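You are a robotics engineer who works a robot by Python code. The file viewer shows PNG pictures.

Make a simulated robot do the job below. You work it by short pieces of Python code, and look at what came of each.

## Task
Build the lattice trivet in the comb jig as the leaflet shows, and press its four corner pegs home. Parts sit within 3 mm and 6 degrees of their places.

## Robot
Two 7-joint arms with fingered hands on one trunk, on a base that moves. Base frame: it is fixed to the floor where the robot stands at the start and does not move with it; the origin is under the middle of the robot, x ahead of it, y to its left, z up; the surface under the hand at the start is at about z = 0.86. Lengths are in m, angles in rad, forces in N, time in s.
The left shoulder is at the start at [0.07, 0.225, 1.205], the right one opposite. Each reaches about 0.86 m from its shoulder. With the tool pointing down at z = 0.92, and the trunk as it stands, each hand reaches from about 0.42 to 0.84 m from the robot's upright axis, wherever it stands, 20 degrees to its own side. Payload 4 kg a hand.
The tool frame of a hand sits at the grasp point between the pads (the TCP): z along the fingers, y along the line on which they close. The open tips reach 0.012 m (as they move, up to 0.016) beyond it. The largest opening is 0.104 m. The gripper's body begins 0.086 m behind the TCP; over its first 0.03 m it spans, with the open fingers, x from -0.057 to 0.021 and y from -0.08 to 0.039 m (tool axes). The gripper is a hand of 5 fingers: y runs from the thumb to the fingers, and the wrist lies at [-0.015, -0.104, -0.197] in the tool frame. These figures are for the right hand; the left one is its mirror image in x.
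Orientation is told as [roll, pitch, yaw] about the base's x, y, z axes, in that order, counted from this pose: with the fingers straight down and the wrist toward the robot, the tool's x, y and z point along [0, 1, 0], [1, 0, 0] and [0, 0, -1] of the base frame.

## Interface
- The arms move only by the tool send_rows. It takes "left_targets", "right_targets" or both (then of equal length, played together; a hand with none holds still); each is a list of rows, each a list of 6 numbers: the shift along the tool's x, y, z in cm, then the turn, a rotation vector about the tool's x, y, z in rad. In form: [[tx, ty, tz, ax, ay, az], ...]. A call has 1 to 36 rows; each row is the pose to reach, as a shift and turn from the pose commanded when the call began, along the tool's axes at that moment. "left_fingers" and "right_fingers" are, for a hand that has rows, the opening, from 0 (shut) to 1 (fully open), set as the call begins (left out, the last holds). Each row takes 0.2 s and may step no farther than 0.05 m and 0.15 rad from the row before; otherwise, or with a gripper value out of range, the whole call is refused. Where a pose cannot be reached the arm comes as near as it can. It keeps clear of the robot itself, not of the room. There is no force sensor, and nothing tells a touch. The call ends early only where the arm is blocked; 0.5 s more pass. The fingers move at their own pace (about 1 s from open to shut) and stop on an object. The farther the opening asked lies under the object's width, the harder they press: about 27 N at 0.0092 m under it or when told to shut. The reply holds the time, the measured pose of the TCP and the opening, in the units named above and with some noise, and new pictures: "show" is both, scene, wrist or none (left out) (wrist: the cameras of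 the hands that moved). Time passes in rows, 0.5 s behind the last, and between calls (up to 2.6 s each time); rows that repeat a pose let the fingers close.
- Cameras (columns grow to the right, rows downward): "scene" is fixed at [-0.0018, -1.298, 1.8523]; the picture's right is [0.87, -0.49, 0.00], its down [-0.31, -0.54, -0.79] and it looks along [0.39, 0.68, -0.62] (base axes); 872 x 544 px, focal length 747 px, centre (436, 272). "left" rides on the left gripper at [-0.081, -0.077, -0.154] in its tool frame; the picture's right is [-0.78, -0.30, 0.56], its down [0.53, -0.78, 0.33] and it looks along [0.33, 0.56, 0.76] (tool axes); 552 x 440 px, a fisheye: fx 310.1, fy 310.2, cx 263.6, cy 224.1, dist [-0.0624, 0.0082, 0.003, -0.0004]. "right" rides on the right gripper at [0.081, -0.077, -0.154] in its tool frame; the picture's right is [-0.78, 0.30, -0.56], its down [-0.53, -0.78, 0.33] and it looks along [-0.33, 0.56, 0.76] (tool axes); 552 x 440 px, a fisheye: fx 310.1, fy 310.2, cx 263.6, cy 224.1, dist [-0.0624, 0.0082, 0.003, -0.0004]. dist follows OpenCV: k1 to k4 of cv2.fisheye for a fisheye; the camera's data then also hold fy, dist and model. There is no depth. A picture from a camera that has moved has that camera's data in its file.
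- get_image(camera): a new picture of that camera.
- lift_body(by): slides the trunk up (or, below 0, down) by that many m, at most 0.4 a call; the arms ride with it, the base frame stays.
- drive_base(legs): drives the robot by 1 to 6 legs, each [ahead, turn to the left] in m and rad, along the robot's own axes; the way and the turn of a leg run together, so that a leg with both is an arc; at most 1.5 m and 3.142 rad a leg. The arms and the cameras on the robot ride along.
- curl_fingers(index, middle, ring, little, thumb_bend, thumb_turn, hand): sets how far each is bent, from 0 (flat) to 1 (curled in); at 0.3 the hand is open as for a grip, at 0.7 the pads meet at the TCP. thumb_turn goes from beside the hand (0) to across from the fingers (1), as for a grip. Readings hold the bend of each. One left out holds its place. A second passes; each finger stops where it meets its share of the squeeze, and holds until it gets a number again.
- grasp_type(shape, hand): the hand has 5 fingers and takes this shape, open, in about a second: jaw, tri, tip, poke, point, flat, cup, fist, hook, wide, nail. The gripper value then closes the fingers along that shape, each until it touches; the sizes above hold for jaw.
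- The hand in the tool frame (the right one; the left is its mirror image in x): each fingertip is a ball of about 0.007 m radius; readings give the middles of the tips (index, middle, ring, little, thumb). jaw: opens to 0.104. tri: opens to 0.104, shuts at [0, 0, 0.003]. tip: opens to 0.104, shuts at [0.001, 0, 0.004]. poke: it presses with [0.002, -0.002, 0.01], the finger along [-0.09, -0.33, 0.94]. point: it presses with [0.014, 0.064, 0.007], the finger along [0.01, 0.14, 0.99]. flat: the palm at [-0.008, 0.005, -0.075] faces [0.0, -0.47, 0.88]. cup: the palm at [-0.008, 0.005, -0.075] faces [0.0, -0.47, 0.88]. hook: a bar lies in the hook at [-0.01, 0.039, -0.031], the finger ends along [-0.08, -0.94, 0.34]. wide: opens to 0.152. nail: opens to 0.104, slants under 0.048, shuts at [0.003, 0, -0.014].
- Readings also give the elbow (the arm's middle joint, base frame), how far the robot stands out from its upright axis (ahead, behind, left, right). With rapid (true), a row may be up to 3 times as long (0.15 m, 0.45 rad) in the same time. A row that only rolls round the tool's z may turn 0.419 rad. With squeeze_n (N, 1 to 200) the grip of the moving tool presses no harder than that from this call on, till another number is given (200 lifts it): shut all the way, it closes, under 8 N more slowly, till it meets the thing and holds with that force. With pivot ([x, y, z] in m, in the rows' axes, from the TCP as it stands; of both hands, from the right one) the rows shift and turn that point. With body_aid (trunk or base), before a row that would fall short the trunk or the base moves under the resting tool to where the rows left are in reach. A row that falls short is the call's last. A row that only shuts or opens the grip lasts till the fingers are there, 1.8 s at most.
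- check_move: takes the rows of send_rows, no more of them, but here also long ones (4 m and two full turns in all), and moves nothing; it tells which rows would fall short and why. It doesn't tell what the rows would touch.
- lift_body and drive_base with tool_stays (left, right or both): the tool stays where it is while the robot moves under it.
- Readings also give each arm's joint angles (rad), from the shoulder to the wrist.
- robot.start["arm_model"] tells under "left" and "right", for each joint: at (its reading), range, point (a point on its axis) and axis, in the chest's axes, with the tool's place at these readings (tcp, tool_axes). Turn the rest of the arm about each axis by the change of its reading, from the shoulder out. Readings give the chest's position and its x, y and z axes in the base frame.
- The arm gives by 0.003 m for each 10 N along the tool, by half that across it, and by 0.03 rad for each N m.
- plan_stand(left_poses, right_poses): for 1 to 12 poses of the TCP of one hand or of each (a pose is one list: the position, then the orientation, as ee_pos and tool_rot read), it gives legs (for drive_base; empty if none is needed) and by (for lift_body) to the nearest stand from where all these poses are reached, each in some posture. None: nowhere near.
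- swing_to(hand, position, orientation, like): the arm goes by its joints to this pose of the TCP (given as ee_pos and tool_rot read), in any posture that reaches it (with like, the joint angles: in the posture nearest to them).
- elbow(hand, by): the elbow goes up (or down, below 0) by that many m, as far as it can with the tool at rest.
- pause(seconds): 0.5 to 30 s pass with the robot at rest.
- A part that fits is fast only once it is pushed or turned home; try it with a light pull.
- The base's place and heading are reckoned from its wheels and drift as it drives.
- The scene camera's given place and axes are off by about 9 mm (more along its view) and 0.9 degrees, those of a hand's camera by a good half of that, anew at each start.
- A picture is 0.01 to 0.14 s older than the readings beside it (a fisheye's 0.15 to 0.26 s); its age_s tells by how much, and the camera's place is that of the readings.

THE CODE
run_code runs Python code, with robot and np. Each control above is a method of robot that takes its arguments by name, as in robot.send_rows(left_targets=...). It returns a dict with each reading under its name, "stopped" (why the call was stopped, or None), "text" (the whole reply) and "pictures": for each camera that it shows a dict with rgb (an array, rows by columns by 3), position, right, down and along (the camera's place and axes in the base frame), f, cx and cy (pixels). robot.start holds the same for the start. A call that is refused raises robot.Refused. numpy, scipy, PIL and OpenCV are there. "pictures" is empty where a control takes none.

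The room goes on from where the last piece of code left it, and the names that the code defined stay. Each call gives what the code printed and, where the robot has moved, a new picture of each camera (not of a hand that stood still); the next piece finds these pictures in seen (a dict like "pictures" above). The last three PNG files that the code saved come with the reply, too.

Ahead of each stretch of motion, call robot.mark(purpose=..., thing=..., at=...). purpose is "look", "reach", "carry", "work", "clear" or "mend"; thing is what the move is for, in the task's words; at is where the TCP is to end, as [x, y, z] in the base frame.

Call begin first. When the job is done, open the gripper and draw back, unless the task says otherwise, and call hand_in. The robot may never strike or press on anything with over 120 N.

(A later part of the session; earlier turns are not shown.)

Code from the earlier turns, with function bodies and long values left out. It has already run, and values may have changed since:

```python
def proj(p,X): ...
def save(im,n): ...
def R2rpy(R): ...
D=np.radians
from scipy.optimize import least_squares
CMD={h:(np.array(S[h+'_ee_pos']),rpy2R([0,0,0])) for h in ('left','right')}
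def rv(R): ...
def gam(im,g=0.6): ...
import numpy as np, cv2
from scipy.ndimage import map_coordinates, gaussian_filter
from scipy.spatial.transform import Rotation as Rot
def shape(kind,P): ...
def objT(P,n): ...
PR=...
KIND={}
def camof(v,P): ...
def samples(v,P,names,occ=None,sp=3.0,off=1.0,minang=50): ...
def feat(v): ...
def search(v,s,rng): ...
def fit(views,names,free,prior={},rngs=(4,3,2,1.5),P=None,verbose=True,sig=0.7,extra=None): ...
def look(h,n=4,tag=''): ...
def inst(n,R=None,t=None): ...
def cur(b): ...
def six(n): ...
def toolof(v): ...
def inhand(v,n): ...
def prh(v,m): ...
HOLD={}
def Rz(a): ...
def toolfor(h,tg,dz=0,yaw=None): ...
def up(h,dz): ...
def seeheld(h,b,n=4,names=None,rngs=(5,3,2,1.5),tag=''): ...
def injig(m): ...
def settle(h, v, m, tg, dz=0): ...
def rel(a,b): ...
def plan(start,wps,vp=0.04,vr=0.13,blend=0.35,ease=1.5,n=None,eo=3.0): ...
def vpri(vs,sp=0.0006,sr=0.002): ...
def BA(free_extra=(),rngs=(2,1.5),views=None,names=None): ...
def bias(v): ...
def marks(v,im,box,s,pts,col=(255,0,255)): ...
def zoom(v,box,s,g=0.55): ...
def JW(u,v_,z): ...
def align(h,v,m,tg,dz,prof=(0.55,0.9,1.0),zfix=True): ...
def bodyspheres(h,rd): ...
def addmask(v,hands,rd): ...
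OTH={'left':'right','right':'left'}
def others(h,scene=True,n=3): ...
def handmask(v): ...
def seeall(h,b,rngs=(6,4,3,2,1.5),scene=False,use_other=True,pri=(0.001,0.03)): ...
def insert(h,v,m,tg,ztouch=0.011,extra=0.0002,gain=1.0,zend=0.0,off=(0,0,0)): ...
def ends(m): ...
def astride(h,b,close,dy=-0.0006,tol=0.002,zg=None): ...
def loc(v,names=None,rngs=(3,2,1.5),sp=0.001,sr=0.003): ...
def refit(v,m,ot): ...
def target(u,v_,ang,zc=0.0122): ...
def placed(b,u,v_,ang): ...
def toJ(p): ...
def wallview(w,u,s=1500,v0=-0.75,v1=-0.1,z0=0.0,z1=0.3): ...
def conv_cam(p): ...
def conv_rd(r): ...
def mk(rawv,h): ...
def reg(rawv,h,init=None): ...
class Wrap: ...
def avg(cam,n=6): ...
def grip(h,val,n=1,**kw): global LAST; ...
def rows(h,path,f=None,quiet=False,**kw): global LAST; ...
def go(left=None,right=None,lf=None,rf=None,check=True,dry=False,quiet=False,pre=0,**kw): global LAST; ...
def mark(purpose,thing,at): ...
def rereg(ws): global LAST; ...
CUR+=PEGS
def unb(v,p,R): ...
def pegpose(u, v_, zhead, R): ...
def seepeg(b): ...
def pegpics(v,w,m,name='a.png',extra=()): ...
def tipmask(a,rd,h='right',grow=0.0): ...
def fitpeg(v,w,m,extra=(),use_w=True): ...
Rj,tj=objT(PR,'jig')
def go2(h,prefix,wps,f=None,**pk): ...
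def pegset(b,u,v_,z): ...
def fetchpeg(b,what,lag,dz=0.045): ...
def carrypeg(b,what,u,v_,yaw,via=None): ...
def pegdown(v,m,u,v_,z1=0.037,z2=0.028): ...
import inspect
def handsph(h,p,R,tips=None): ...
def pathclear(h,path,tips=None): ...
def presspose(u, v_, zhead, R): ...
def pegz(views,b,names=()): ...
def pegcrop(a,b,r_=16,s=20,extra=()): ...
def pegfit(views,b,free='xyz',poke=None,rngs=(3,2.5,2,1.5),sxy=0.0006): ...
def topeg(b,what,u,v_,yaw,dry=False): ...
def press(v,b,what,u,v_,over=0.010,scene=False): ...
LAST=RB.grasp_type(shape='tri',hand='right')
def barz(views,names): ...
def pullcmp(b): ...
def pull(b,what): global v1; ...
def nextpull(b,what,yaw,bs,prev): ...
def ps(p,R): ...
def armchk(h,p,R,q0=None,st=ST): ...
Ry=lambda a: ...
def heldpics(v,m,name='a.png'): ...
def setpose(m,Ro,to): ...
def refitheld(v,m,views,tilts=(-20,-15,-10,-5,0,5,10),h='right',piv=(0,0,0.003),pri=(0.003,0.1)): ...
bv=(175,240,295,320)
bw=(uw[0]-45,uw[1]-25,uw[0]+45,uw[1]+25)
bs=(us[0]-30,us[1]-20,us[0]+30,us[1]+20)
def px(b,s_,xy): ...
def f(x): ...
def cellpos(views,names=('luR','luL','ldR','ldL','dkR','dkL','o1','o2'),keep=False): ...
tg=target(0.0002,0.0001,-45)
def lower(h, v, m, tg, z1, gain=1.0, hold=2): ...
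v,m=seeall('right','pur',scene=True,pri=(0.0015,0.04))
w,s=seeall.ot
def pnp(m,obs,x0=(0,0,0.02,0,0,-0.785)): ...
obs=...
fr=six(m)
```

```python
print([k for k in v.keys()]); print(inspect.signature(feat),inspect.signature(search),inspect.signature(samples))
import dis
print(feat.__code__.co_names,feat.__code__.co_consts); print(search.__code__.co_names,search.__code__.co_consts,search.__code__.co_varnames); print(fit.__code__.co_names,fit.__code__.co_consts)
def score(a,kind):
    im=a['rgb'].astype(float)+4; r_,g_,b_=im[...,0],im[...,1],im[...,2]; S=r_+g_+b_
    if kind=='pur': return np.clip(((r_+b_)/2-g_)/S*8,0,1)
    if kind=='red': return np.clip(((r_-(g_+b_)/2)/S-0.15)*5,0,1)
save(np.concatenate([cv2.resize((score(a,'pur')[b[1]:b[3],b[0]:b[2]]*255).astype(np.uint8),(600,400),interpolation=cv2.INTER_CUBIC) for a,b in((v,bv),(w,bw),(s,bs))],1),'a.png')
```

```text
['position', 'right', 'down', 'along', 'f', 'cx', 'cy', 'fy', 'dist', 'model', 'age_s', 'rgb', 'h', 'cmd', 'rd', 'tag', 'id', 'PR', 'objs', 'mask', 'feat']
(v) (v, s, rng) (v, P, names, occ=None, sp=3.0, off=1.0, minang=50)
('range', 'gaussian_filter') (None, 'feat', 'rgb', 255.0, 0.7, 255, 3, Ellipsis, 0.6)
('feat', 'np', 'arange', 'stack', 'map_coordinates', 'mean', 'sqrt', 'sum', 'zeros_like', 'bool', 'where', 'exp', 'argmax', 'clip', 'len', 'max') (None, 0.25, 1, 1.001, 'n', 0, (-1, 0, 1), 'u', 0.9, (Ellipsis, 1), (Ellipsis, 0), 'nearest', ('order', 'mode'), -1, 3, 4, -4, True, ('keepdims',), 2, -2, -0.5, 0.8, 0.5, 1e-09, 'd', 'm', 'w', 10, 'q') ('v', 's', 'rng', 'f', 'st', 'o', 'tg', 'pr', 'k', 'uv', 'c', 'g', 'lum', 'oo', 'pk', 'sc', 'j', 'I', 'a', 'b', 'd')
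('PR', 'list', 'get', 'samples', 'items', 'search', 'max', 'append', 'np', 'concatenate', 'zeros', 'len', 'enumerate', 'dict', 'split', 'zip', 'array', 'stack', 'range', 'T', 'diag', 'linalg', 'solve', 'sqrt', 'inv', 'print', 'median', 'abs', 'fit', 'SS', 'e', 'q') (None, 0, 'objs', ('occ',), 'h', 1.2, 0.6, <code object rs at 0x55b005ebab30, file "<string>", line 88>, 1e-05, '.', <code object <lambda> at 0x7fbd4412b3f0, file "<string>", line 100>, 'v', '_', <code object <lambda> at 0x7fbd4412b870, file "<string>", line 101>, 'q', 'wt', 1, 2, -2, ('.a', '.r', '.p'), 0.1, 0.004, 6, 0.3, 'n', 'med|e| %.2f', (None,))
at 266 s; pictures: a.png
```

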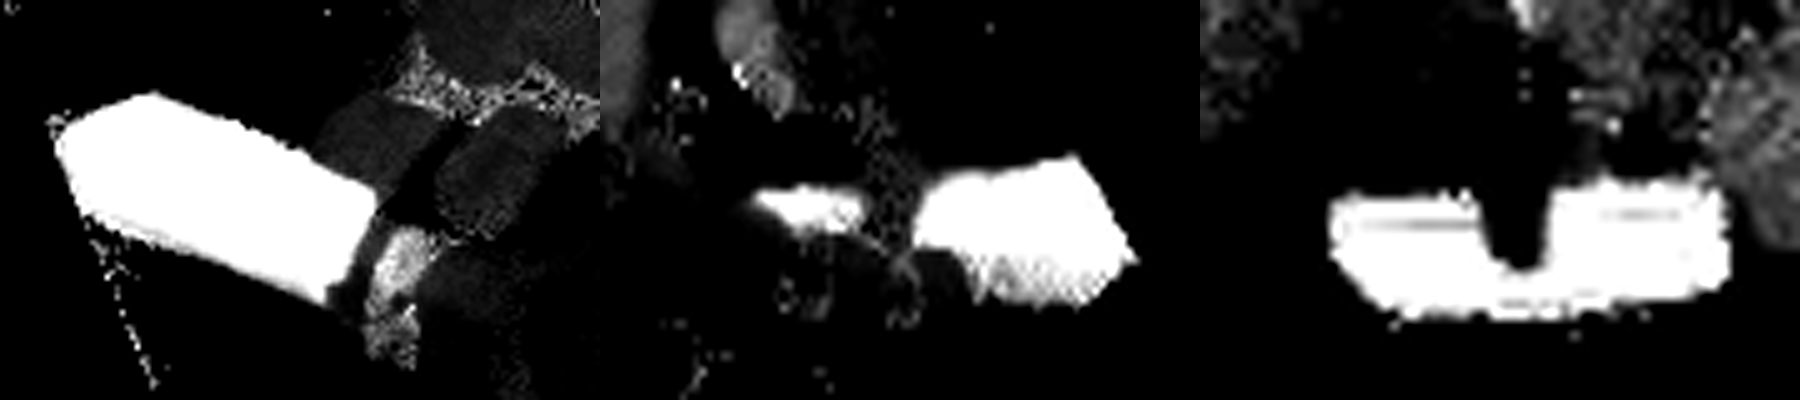

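```python
def score(a,kind):
    im=gaussian_filter(a['rgb'].astype(float),(0.4,0.4,0))+8; r_,g_,b_=im[...,0],im[...,1],im[...,2]; S=r_+g_+b_
    if kind=='pur': return np.clip((((r_+b_)/2-g_)/S-0.015)*12,0,1)
    if kind[:2]=='rd': return np.clip(((r_-(g_+b_)/2)/S-0.08)*5,0,1)*np.clip((0.09-(g_-b_)/S)*20,0,1)
    if kind=='yel': return np.clip((((r_+g_)/2-b_)/S-0.11)*10,0,1)*np.clip((r_-g_)/S*30,0,1)
    if kind[:2]=='rg': return np.clip(((r_-g_)/S-0.02)*12,0,1)
def colview(a,kind):
    q={k:x for k,x in a.items() if k!='feat'}; q['rgb']=np.repeat(((score(a,kind)**(1/0.7))*230+5).astype(np.uint8)[...,None],3,2); return q
def fitcol(views,m,pri=(0.0015,0.04),fine=True,rngs=(7,5,3,2,1.5)):
    b=m.split('@')[0]; fr=[k for k in six(m) if not(KIND[m]=='ring' and k[-1]=='a')]; prior={k:(PR[k],pri[0] if k[-1] in'xyz' else pri[1]) for k in fr}
    for a in views: a['objs']=list(CUR)
    fit([colview(a,b) for a in views],[m],fr,prior,rngs=rngs,verbose=False); print('colour n=%d med %.2f'%(len(fit.e),np.median(np.abs(fit.e))),end=' '); injig(m)
    if fine:
        pr2={k:(PR[k],0.0005 if k[-1] in'xyz' else 0.02) for k in fr}; fit(views,[m],fr,pr2,rngs=(1.2,1.0),verbose=False); print('edges n=%d med %.2f'%(len(fit.e),np.median(np.abs(fit.e))),end=' '); injig(m)
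def seeheld2(h,b,scene=True,pri=(0.0015,0.04),fine=True):
    v=look(h,4,tag=b+' held'); v['objs']=list(CUR); addmask(v,[OTH[h]],v['rd']); t,Rh=HOLD[h]; p,R=toolof(v); m=inst(cur(b),R@Rh,p+R@t-R@Rh@[0,0,0.012]); loc(v)
    p,R=toolof(v); setpose(m,R@Rh,p+R@t-R@Rh@[0,0,0.012]); ot=others(h,scene); seeall.ot=ot
    for a in ot:  # other cameras: the colour map needs only the fingertips masked
        a['mask0']=a['mask']; tipmask.pose=toolof(v); a['mask']=a['mask']
    fitcol([v]+ot,m,pri,fine); prh(v,m); ends(m); return v,m
P1=dict(PR)
for dx in(-0.004,0.003):
    PR.update(P1); Ro,to=objT(PR,m); setpose(m,Ro@Ry(3),to+Ro[:,0]*dx); fitcol([v,w,s],m,pri=(0.004,0.08))
PR.update(P1); injig(m)
mk_=lambda a,b: cv2.resize(a['mask'][b[1]:b[3],b[0]:b[2]]*100+gam(a['rgb'],0.6)[b[1]:b[3],b[0]:b[2],0]//2,(600,400),interpolation=cv2.INTER_NEAREST)
save(np.concatenate([mk_(a,b) for a,b in((v,bv),(w,bw),(s,bs))],1),'a.png')
```

```text
colour n=60 med 0.46 pur@5 in jig mm [ 1.94 -1.07 21.25] rpy [-1.15, -4.56, -41.42]
edges n=60 med 0.64 pur@5 in jig mm [ 1.89 -1.28 20.97] rpy [-0.05, -4.96, -41.6]
colour n=62 med 0.47 pur@5 in jig mm [ 2.32 -1.42 21.41] rpy [-1.42, -5.21, -41.41]
edges n=58 med 0.65 pur@5 in jig mm [ 2.37 -1.72 21.15] rpy [-0.31, -5.38, -41.61]
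pur@5 in jig mm [ 3.78 -2.82 19.67] rpy [2.06, -7.02, -43.86]
at 266 s; pictures: a.png
```

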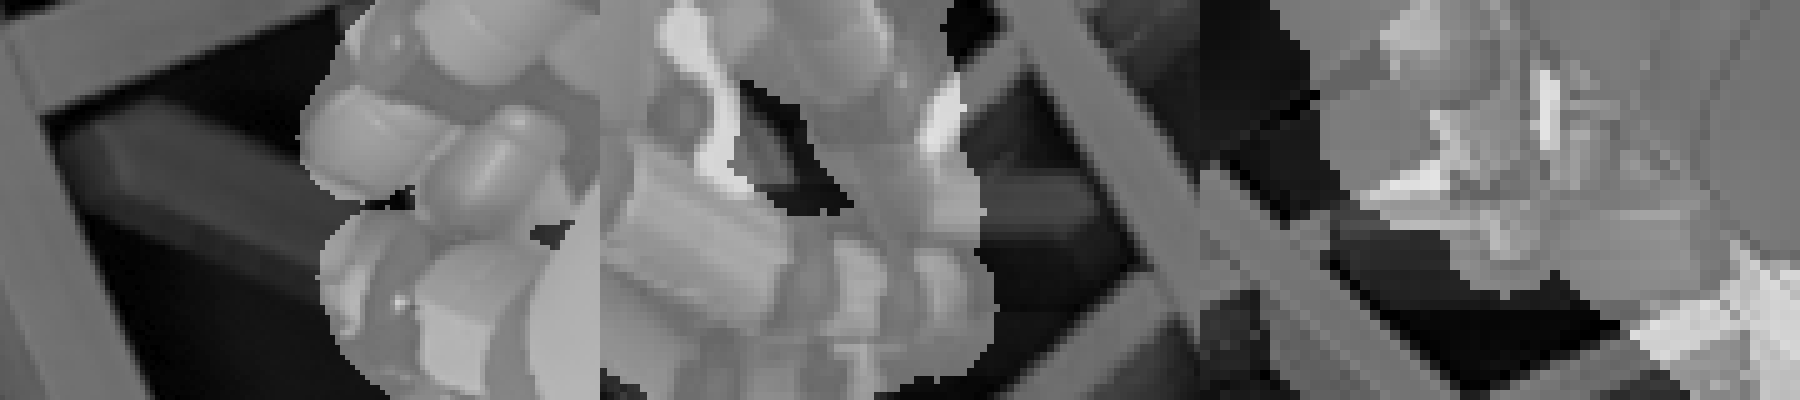

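```python
def chroma(a,kind):
    im=a['rgb'].astype(float); r_,g_,b_=im[...,0],im[...,1],im[...,2]
    if kind=='yel': return np.clip(g_-b_-0.25*g_,0,None)*4
    if kind[:2]=='rg': return np.clip(r_-g_*1.08,0,None)*5
    return np.clip((r_+b_)/2-g_-(4 if kind[:2]=='rd' else 0),0,None)*4
def colview(a,kind):
    q={k:x for k,x in a.items() if k!='feat'}; q['rgb']=np.repeat(np.clip((np.clip(chroma(a,kind),0,235)/255+0.08)**(1/0.7)*255,0,255).astype(np.uint8)[...,None],3,2); return q
def tightmask(a,h,rd,X,k=0.85):
    cam=camof(a,PR); m_=handmask(a); dX=np.linalg.norm(X-cam['position'])
    for c,r in bodyspheres(h,rd):
        d=c-cam['position']; n=np.linalg.norm(d)
        if d@cam['along']<0.1 or n>dX+0.012: continue
        u=proj(cam,c); cv2.circle(m_,(int(round(u[0])),int(round(u[1]))),int(round(r*k/n*cam['f']+0.8)),1,-1)
    a['mask']=m_
def fitcol(views,m,pri=(0.0015,0.04),fine=True,rngs=(6,4,3,2,1.5)):
    b=m.split('@')[0]; fr=[k for k in six(m) if not(KIND[m]=='ring' and k[-1]=='a')]; prior={k:(PR[k],pri[0] if k[-1] in'xyz' else pri[1]) for k in fr}
    for a in views: a['objs']=list(CUR)
    cv=[colview(a,b) for a in views]
    fit(cv,[m],fr,prior,rngs=rngs,verbose=False); print('colour n=%d med %.2f'%(len(fit.e),np.median(np.abs(fit.e))),end=' '); injig(m)
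    if fine:
        pr2={k:(PR[k],0.0006 if k[-1] in'xyz' else 0.025) for k in fr}; fit(views,[m],fr,pr2,rngs=(1.3,1.2,1.0),verbose=False); print('edges  n=%d med %.2f'%(len(fit.e),np.median(np.abs(fit.e))),end=' '); injig(m)
def seeheld2(h,b,scene=True,pri=(0.0015,0.04),fine=True):
    v=look(h,4,tag=b+' held'); v['objs']=list(CUR); addmask(v,[OTH[h]],v['rd']); t,Rh=HOLD[h]; p,R=toolof(v); m=inst(cur(b),R@Rh,p+R@t-R@Rh@[0,0,0.012]); loc(v)
    p,R=toolof(v); setpose(m,R@Rh,p+R@t-R@Rh@[0,0,0.012]); ot=others(h,scene); seeall.ot=ot
    rd=dict(v['rd']); rd[h+'_ee_pos']=p; rd[h+'_tool_rot']=R2rpy(R)
    for a in ot: tightmask(a,h,rd,p)
    fitcol([v]+ot,m,pri,fine); prh(v,m); ends(m); return v,m
p,R=toolof(v); rd=dict(v['rd']); rd['right_ee_pos']=p; rd['right_tool_rot']=R2rpy(R)
for a in(w,s): tightmask(a,'right',rd,p)
for dx in(-0.004,0.003):
    PR.update(P1); Ro,to=objT(PR,m); setpose(m,Ro@Ry(3),to+Ro[:,0]*dx); fitcol([v,w,s],m,pri=(0.004,0.08))
ends(m); prh(v,m)
save(np.concatenate([np.concatenate([mk_(a,b) for a,b in((v,bv),(w,bw),(s,bs))],1),np.concatenate([mk_(colview(a,'pur'),b) for a,b in((v,bv),(w,bw),(s,bs))],1)],0),'a.png')
```

```text
colour n=60 med 0.25 pur@5 in jig mm [ 3.57 -1.94 18.63] rpy [3.51, -5.13, -43.57]
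edges  n=60 med 0.23 pur@5 in jig mm [ 3.1  -2.19 19.01] rpy [2.5, -5.06, -43.86]
colour n=56 med 0.23 pur@5 in jig mm [ 4.2  -2.55 18.87] rpy [3.66, -4.78, -43.46]
edges  n=58 med 0.23 pur@5 in jig mm [ 3.54 -2.65 19.02] rpy [2.61, -5.34, -44.14]
ends (u,v,z) mm [[-22.2, 22.3, 15.7], [29.3, -27.6, 22.4]]
in hand mm [ 0.04 -4.18 11.41] axis [-0.9936  0.096  -0.0589] up [ 0.0434 -0.1568 -0.9867]
at 266 s; pictures: a.png
```

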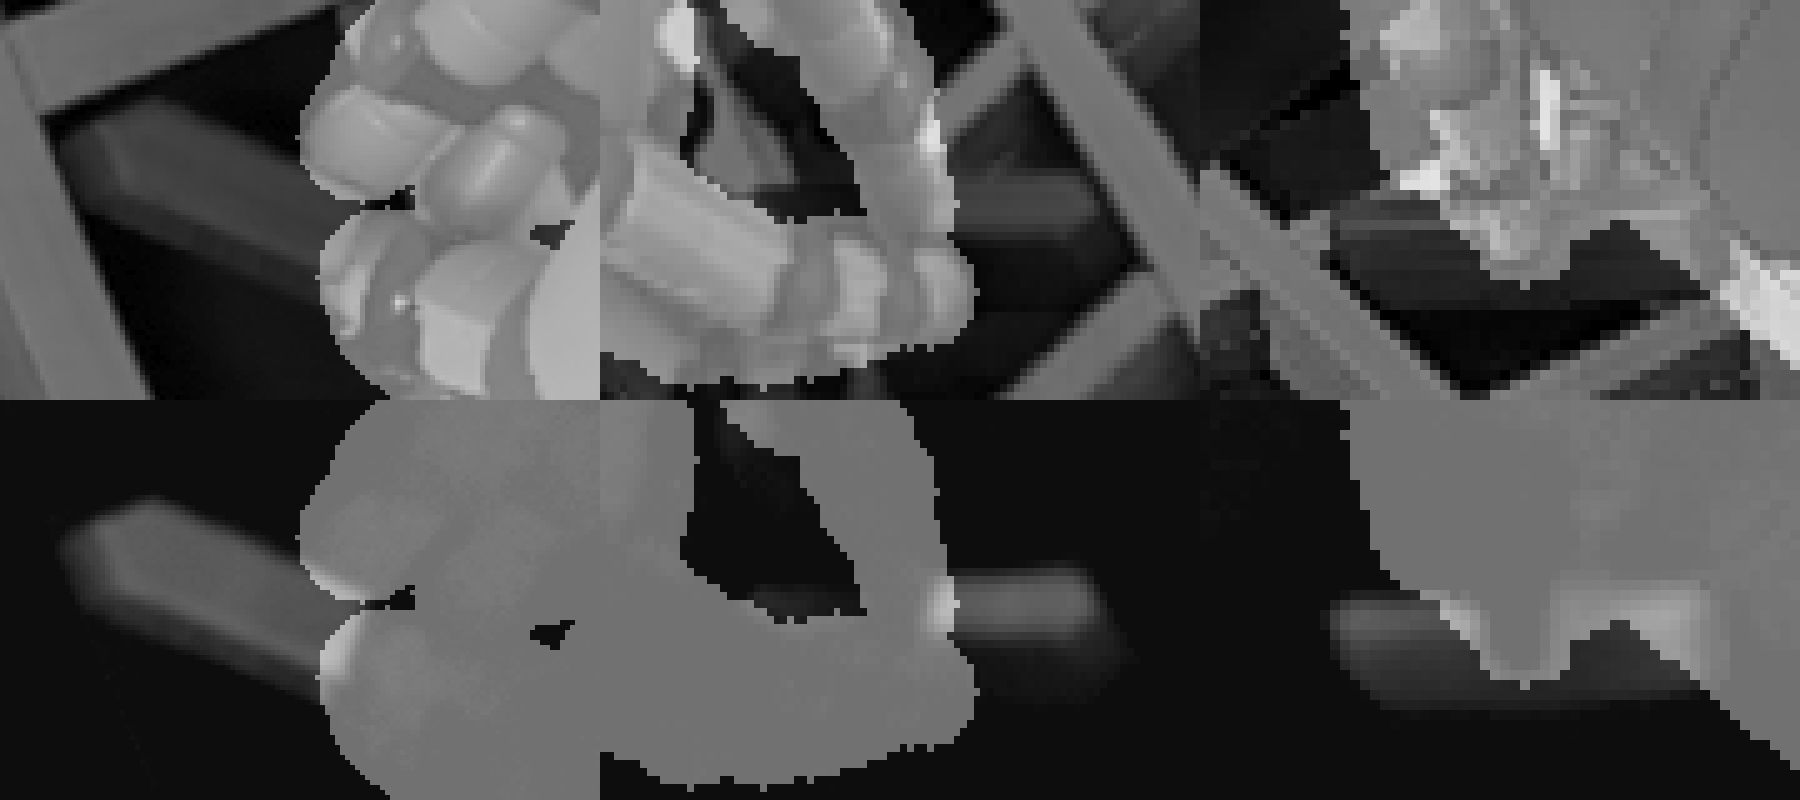

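```python
fr=six(m); PR.update({k:(PR[k]+P1[k])/2 for k in fr}); injig(m)
p,R=settle('right',v,m,tg,0.0275); c,Rc=CMD['right']; w_=rv(R@Rc.T); print(np.round((p-c)*1e3,1),np.round(np.degrees(w_),1))
mark('mend','purple piece',p)
path=[(np.r_[c[:2]+(p-c)[:2]*a,c[2]+(p-c)[2]*b],Rot.from_rotvec(w_*b).as_matrix()@Rc) for a,b in((0.05,0.35),(0.25,0.75),(0.7,1.0),(0.97,1.0),(1,1))]
rows('right',path); v,m=seeheld2('right','pur'); heldpics(v,m)
```

```text
pur@5 in jig mm [ 3.66 -2.73 19.35] rpy [2.34, -6.18, -44.0]
[-1.3  1.6  8.3] [ 1.8  6.4 -1.1]
right t=267.7 pos [ 0.4266 -0.1538  0.9202] rpy [ 3.3  9.  47.3] err mm [1.7 0.6 0.8] deg [ 0.06  0.14 -0.17] w 0.0013 q [ 0.3   0.09 -1.24  1.82 -0.04 -1.49  0.94] chest z 1.3865
tips [[0.0097, 0.0068, 0.0039], [-0.0087, 0.0094, 0.0043]] [-0.0003, -0.0081, 0.0037]
loc n=2208 med 0.25; true-cmd mm [ 1.7 -0.4  0.4] deg [ 0.19  0.09 -0.31]
loc n=1698 med 0.23; true-cmd mm [ 0.1  0.7 -1.6] deg [-0.1   0.04  0.03]
colour n=76 med 0.25 pur@6 in jig mm [ 0.63 -0.37 26.67] rpy [1.34, 0.6, -43.58]
edges  n=77 med 0.23 pur@6 in jig mm [ 0.5  -0.65 26.78] rpy [0.43, 0.4, -43.94]
in hand mm [-0.03 -3.99 10.91] axis [-0.9905  0.118  -0.07  ] up [ 0.0505 -0.1606 -0.9857]
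ends (u,v,z) mm [[-25.4, 24.3, 27.0], [26.4, -25.6, 26.5]]
at 268 s; pictures: scene, right, a.png
```

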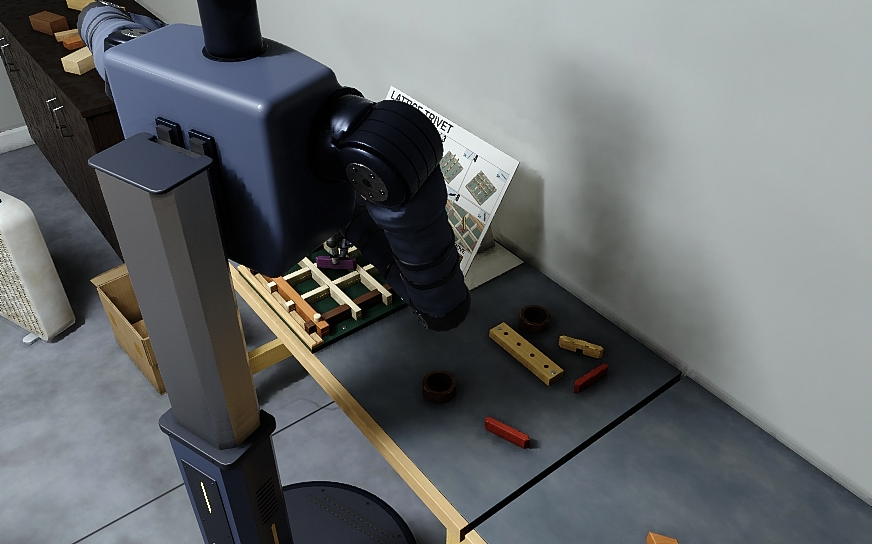

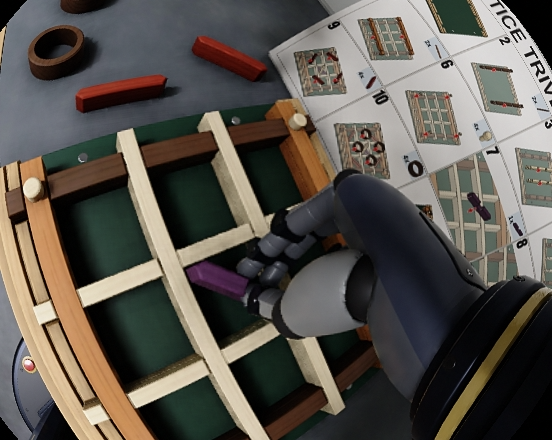

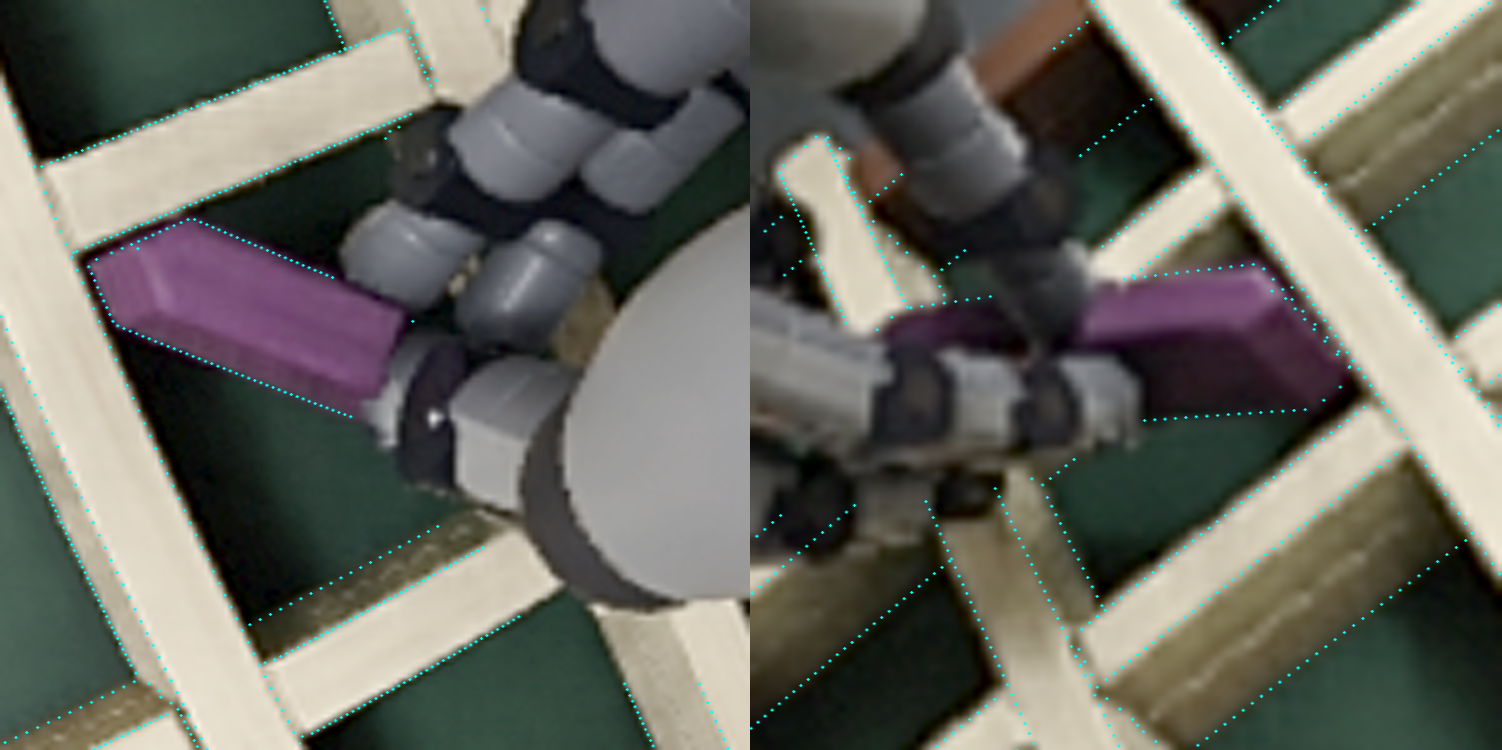

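```python
mark('carry','purple piece',toolfor('right',tg,0)[0])
lower('right',v,m,(tg[0]+[0,-0.0006,0],tg[1]),0.0185); v,m=seeheld2('right','pur'); heldpics(v,m)
```

```text
move mm [-0.4  0.2 -8.1] deg [-0.58 -0.06 -1.06]
right t=269.1 pos [ 0.4251 -0.1537  0.9115] rpy [ 2.6  9.4 46.3] err mm [0.5 0.4 0.2] deg [-0.16 -0.06 -0.03] w 0.0013 q [ 0.3   0.08 -1.24  1.79 -0.06 -1.48  0.96] chest z 1.3865
tips [[0.0097, 0.0068, 0.0039], [-0.0087, 0.0094, 0.0043]] [-0.0003, -0.0081, 0.0037]
loc n=2183 med 0.26; true-cmd mm [1.3 0.4 1.6] deg [ 0.04 -0.08 -0.23]
loc n=1677 med 0.23; true-cmd mm [-0.   0.7 -1.4] deg [-0.1   0.01  0.02]
colour n=73 med 0.25 pur@7 in jig mm [ 0.27 -0.06 19.54] rpy [0.66, -1.31, -45.28]
edges  n=73 med 0.23 pur@7 in jig mm [-0.25  0.11 19.66] rpy [-0.03, -1.86, -45.68]
in hand mm [ 0.31 -4.13 11.28] axis [-0.9903  0.1002 -0.0961] up [ 0.0789 -0.1634 -0.9834]
ends (u,v,z) mm [[-25.4, 25.9, 18.5], [24.9, -25.6, 20.8]]
at 269 s; pictures: scene, right, a.png
```

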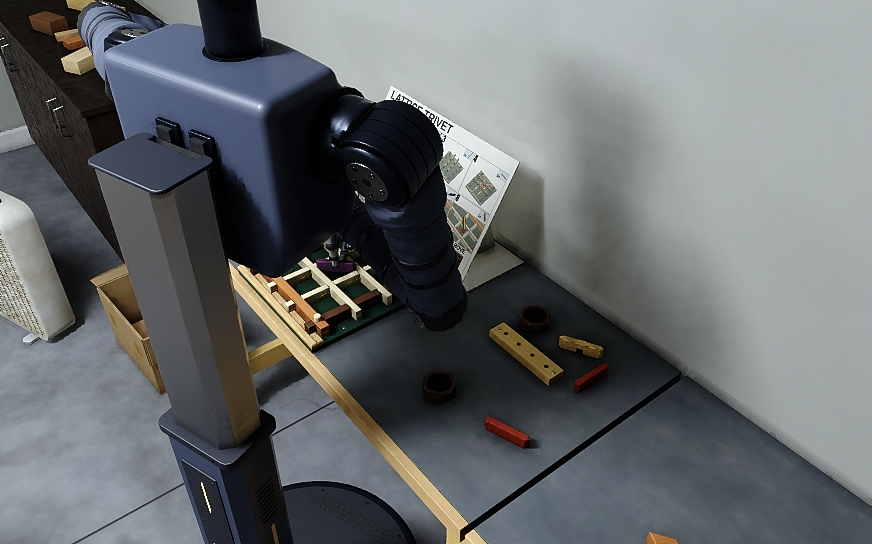

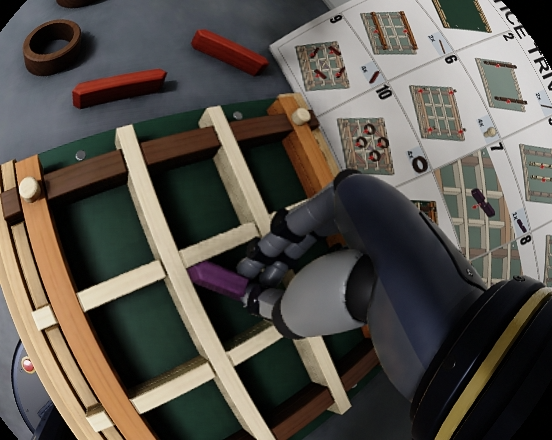

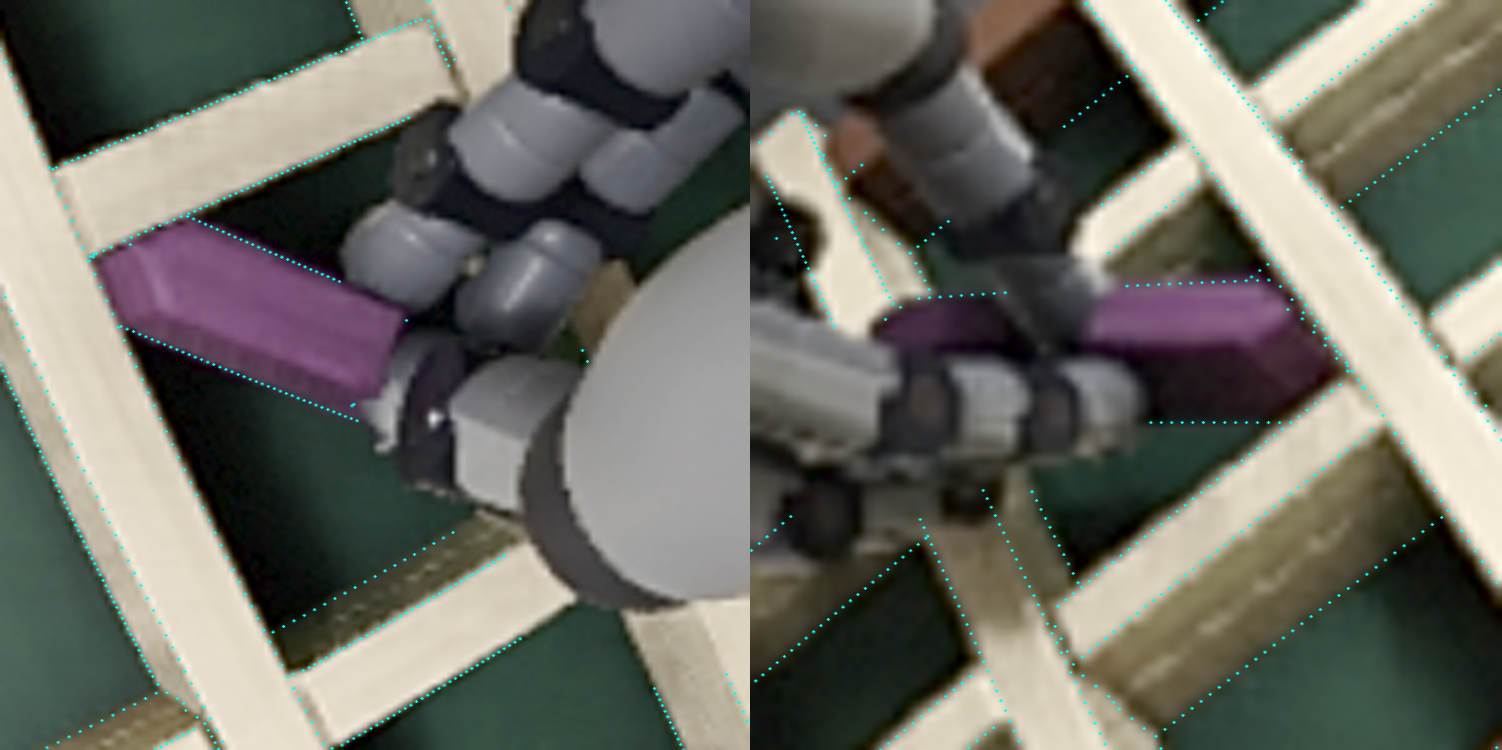

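```python
def down(h,d,step=0.003,w_=None):
    c,R=CMD[h]; zs=[0.0015]
    while zs[-1]<d-0.0035: zs.append(zs[-1]+step)
    zs+=[d-(d-zs[-1])*0.2,d]; w_=np.zeros(3) if w_ is None else w_
    return rows(h,[(c-[0,0,z],Rot.from_rotvec(w_*min(1,(i+1)/3)).as_matrix()@R) for i,z in enumerate(zs)])
HOLD['right']=inhand(v,m); down('right',0.0192,w_=objT(PR,m)[0][:,1]*D(0.8)); v,m=seeheld2('right','pur'); heldpics(v,m)
```

```text
right t=270.8 pos [ 0.4263 -0.1512  0.9013] rpy [ 3.7  8.4 46.3] err mm [1.7 2.9 9.2] deg [ 0.84 -0.63 -0.2 ] w 0.0007 q [ 0.28  0.09 -1.24  1.76 -0.07 -1.42  0.96] chest z 1.386
tips [[0.0084, 0.0057, 0.0049], [-0.0092, 0.0052, 0.002]] [-0.001, -0.0088, 0.0035]
loc n=2178 med 0.24; true-cmd mm [2.6 1.7 8.1] deg [ 0.93 -0.52 -0.21]
loc n=1649 med 0.23; true-cmd mm [-0.4 -0.1 -0.9] deg [-0.03 -0.03  0.04]
colour n=49 med 0.22 pur@8 in jig mm [0.22 0.88 6.71] rpy [1.41, 0.84, -44.81]
edges  n=55 med 0.26 pur@8 in jig mm [-0.13  0.87  6.8 ] rpy [1.15, -0.53, -45.75]
in hand mm [ 0.29 -5.78 11.57] axis [-0.9909  0.0998 -0.0901] up [ 0.0726 -0.1663 -0.9834]
ends (u,v,z) mm [[-25.2, 26.7, 6.5], [25.0, -24.9, 7.1]]
at 271 s; pictures: scene, right, a.png
```

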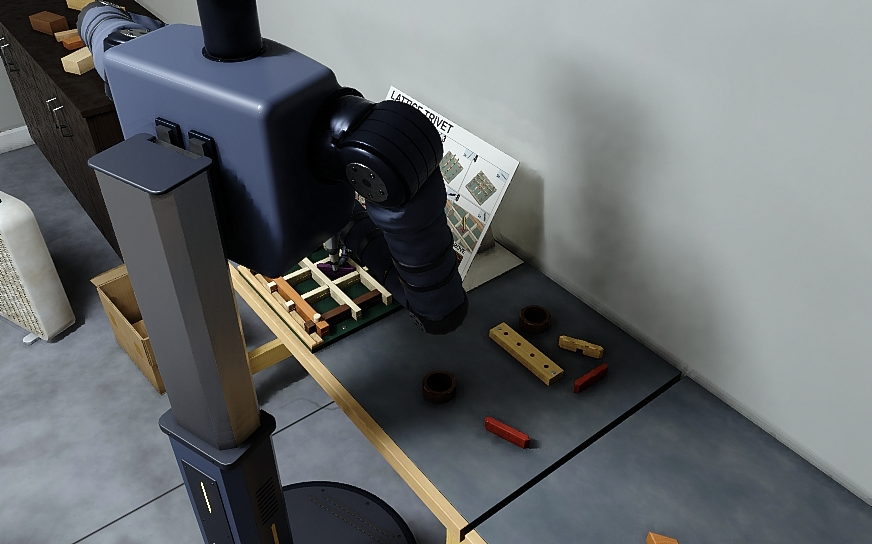

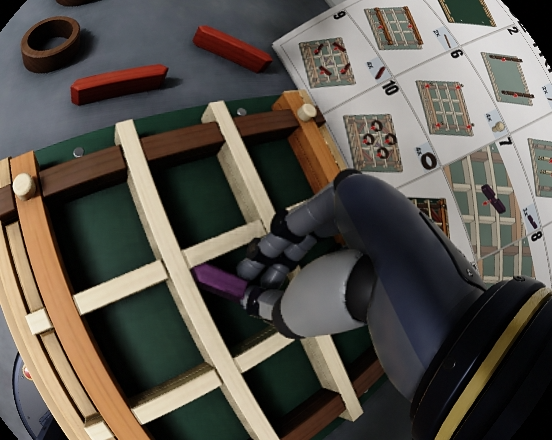

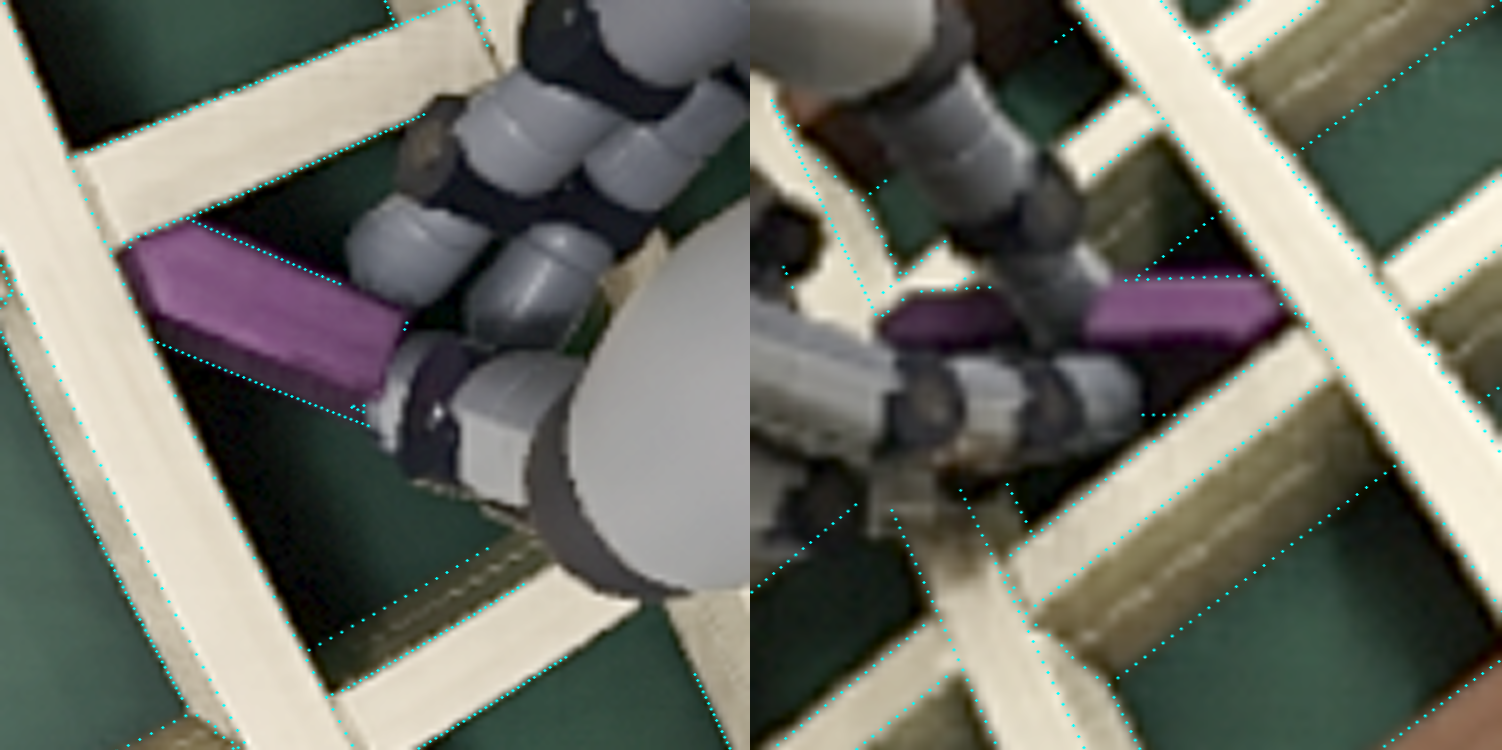

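```python
w,s=seeall.ot; print(LAST['right_fingertips'],LAST['right_bend'])
save(zoom(w,(150,40,330,200),7,0.5),'a.png'); save(zoom(s,(300,215,400,295),12,0.5),'b.png')
p,R=toolof(v); print([np.round(Rj.T@(p+R@np.array(t_)-tj)*1e3,1) for t_ in LAST['right_fingertips']])
```

```text
[[0.0084, 0.0057, 0.0049], [-0.0092, 0.0052, 0.002], [-0.0251, -0.0068, -0.0558], [-0.0364, -0.0075, -0.0636], [-0.001, -0.0088, 0.0035]] [0.7, 0.71, 0.96, 0.97, 0.7, 1.0]
[array([ 4.6, 14.5, 24. ]), array([15.4,  0.4, 25.8]), array([ 24.8, -17.3,  83.6]), array([ 32.4, -26.3,  90.6]), array([-0.7, -1.8, 26.9])]
at 271 s; pictures: a.png, b.png
```

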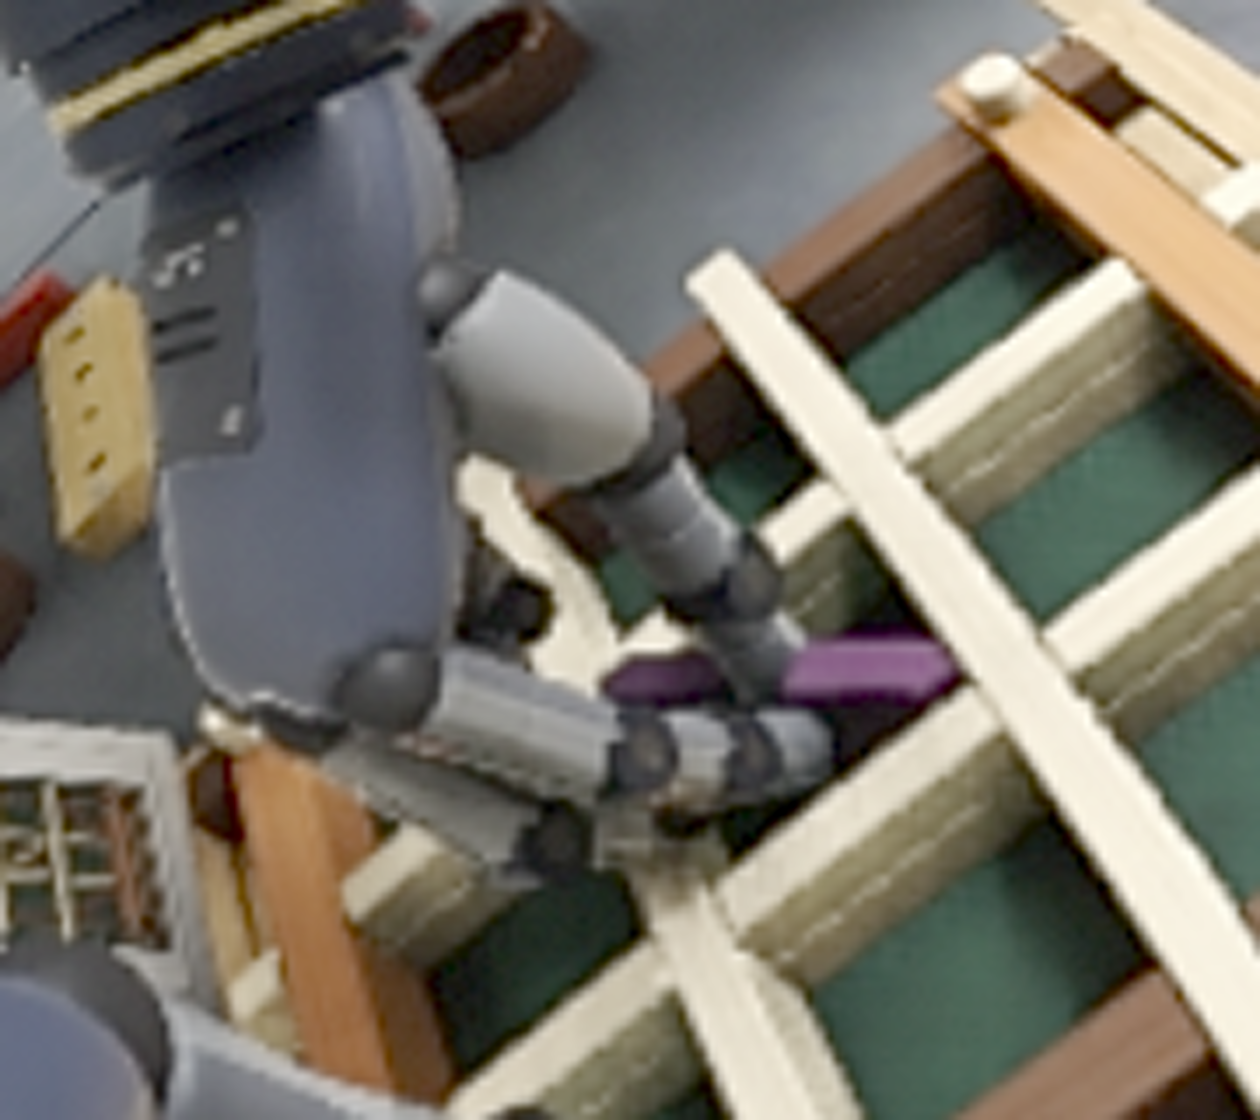

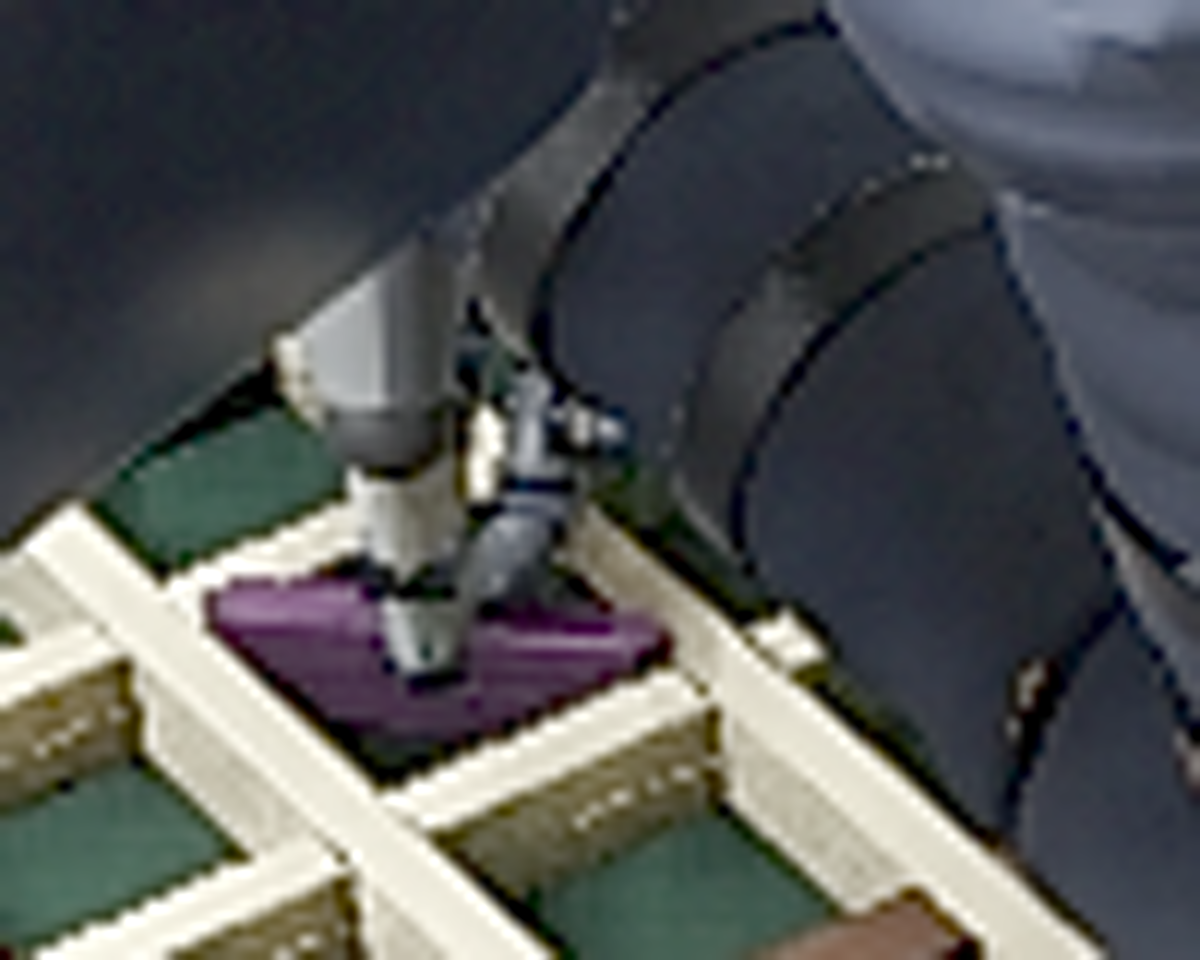

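```python
c,R=CMD['right']; mark('clear','purple piece',c+[0,0,0.045])
rows('right',[(c+[0,0,d],R) for d in(0.005,0.009,0.0112)])
c,R=CMD['right']; go(right=[(c+[0,0,0.006],R,0.004),(c+[0,0,0.036],R,0.013)],rf=0.21,pre=1)
def seatcheck(h,b,u,v_,ang,scene=True):
    c_,R_=target(u,v_,ang,0.0006); m=inst(cur(b),R_,c_); v=look(h,4,tag=b+' seated'); addmask(v,[OTH[h]],v['rd']); loc(v); ot=others(h,scene); seeall.ot=ot
    fitcol([v]+ot,m,pri=(0.002,0.04),rngs=(4,3,2,1.5)); ends(m); heldpics(v,m); return v,m
v,m=seatcheck('right','pur',0.0002,0.0001,-45)
```

```text
right t=271.9 pos [ 0.4252 -0.1526  0.9039] rpy [ 3.7  9.3 46.3] err mm [0.6 1.5 0.6] deg [ 0.17  0.   -0.2 ] w 0.0009 q [ 0.28  0.09 -1.23  1.78 -0.05 -1.44  0.96] chest z 1.3853
tips [[0.0091, 0.0075, 0.0038], [-0.0083, 0.0086, 0.0034]] [0.0002, -0.0083, 0.0032]
right t=274.1 pos [ 0.425  -0.153   0.9399] rpy [ 3.7  9.3 46.3] err mm [0.4 1.1 0.6] deg [ 0.17  0.   -0.2 ] w 0.0221 q [ 0.3   0.08 -1.21  1.86 -0.04 -1.55  0.93] chest z 1.3853
  tips [[0.0087, 0.0187, 0.0043], [-0.0087, 0.0171, 0.004]] [-0.0007, -0.0185, 0.0036]
loc n=2246 med 0.24; true-cmd mm [1.4 0.6 0.1] deg [ 0.26 -0.   -0.2 ]
loc n=1720 med 0.25; true-cmd mm [ 0.3  0.6 -1.4] deg [-0.09  0.03  0.04]
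colour n=101 med 0.48 pur@9 in jig mm [-0.28  0.72  0.36] rpy [3.12, -0.07, -45.4]
edges  n=101 med 0.38 pur@9 in jig mm [-0.3   0.41  0.53] rpy [2.67, -0.01, -45.26]
ends (u,v,z) mm [[-25.6, 26.0, 0.5], [25.0, -25.2, 0.5]]
at 274 s; pictures: scene, right, a.png
```

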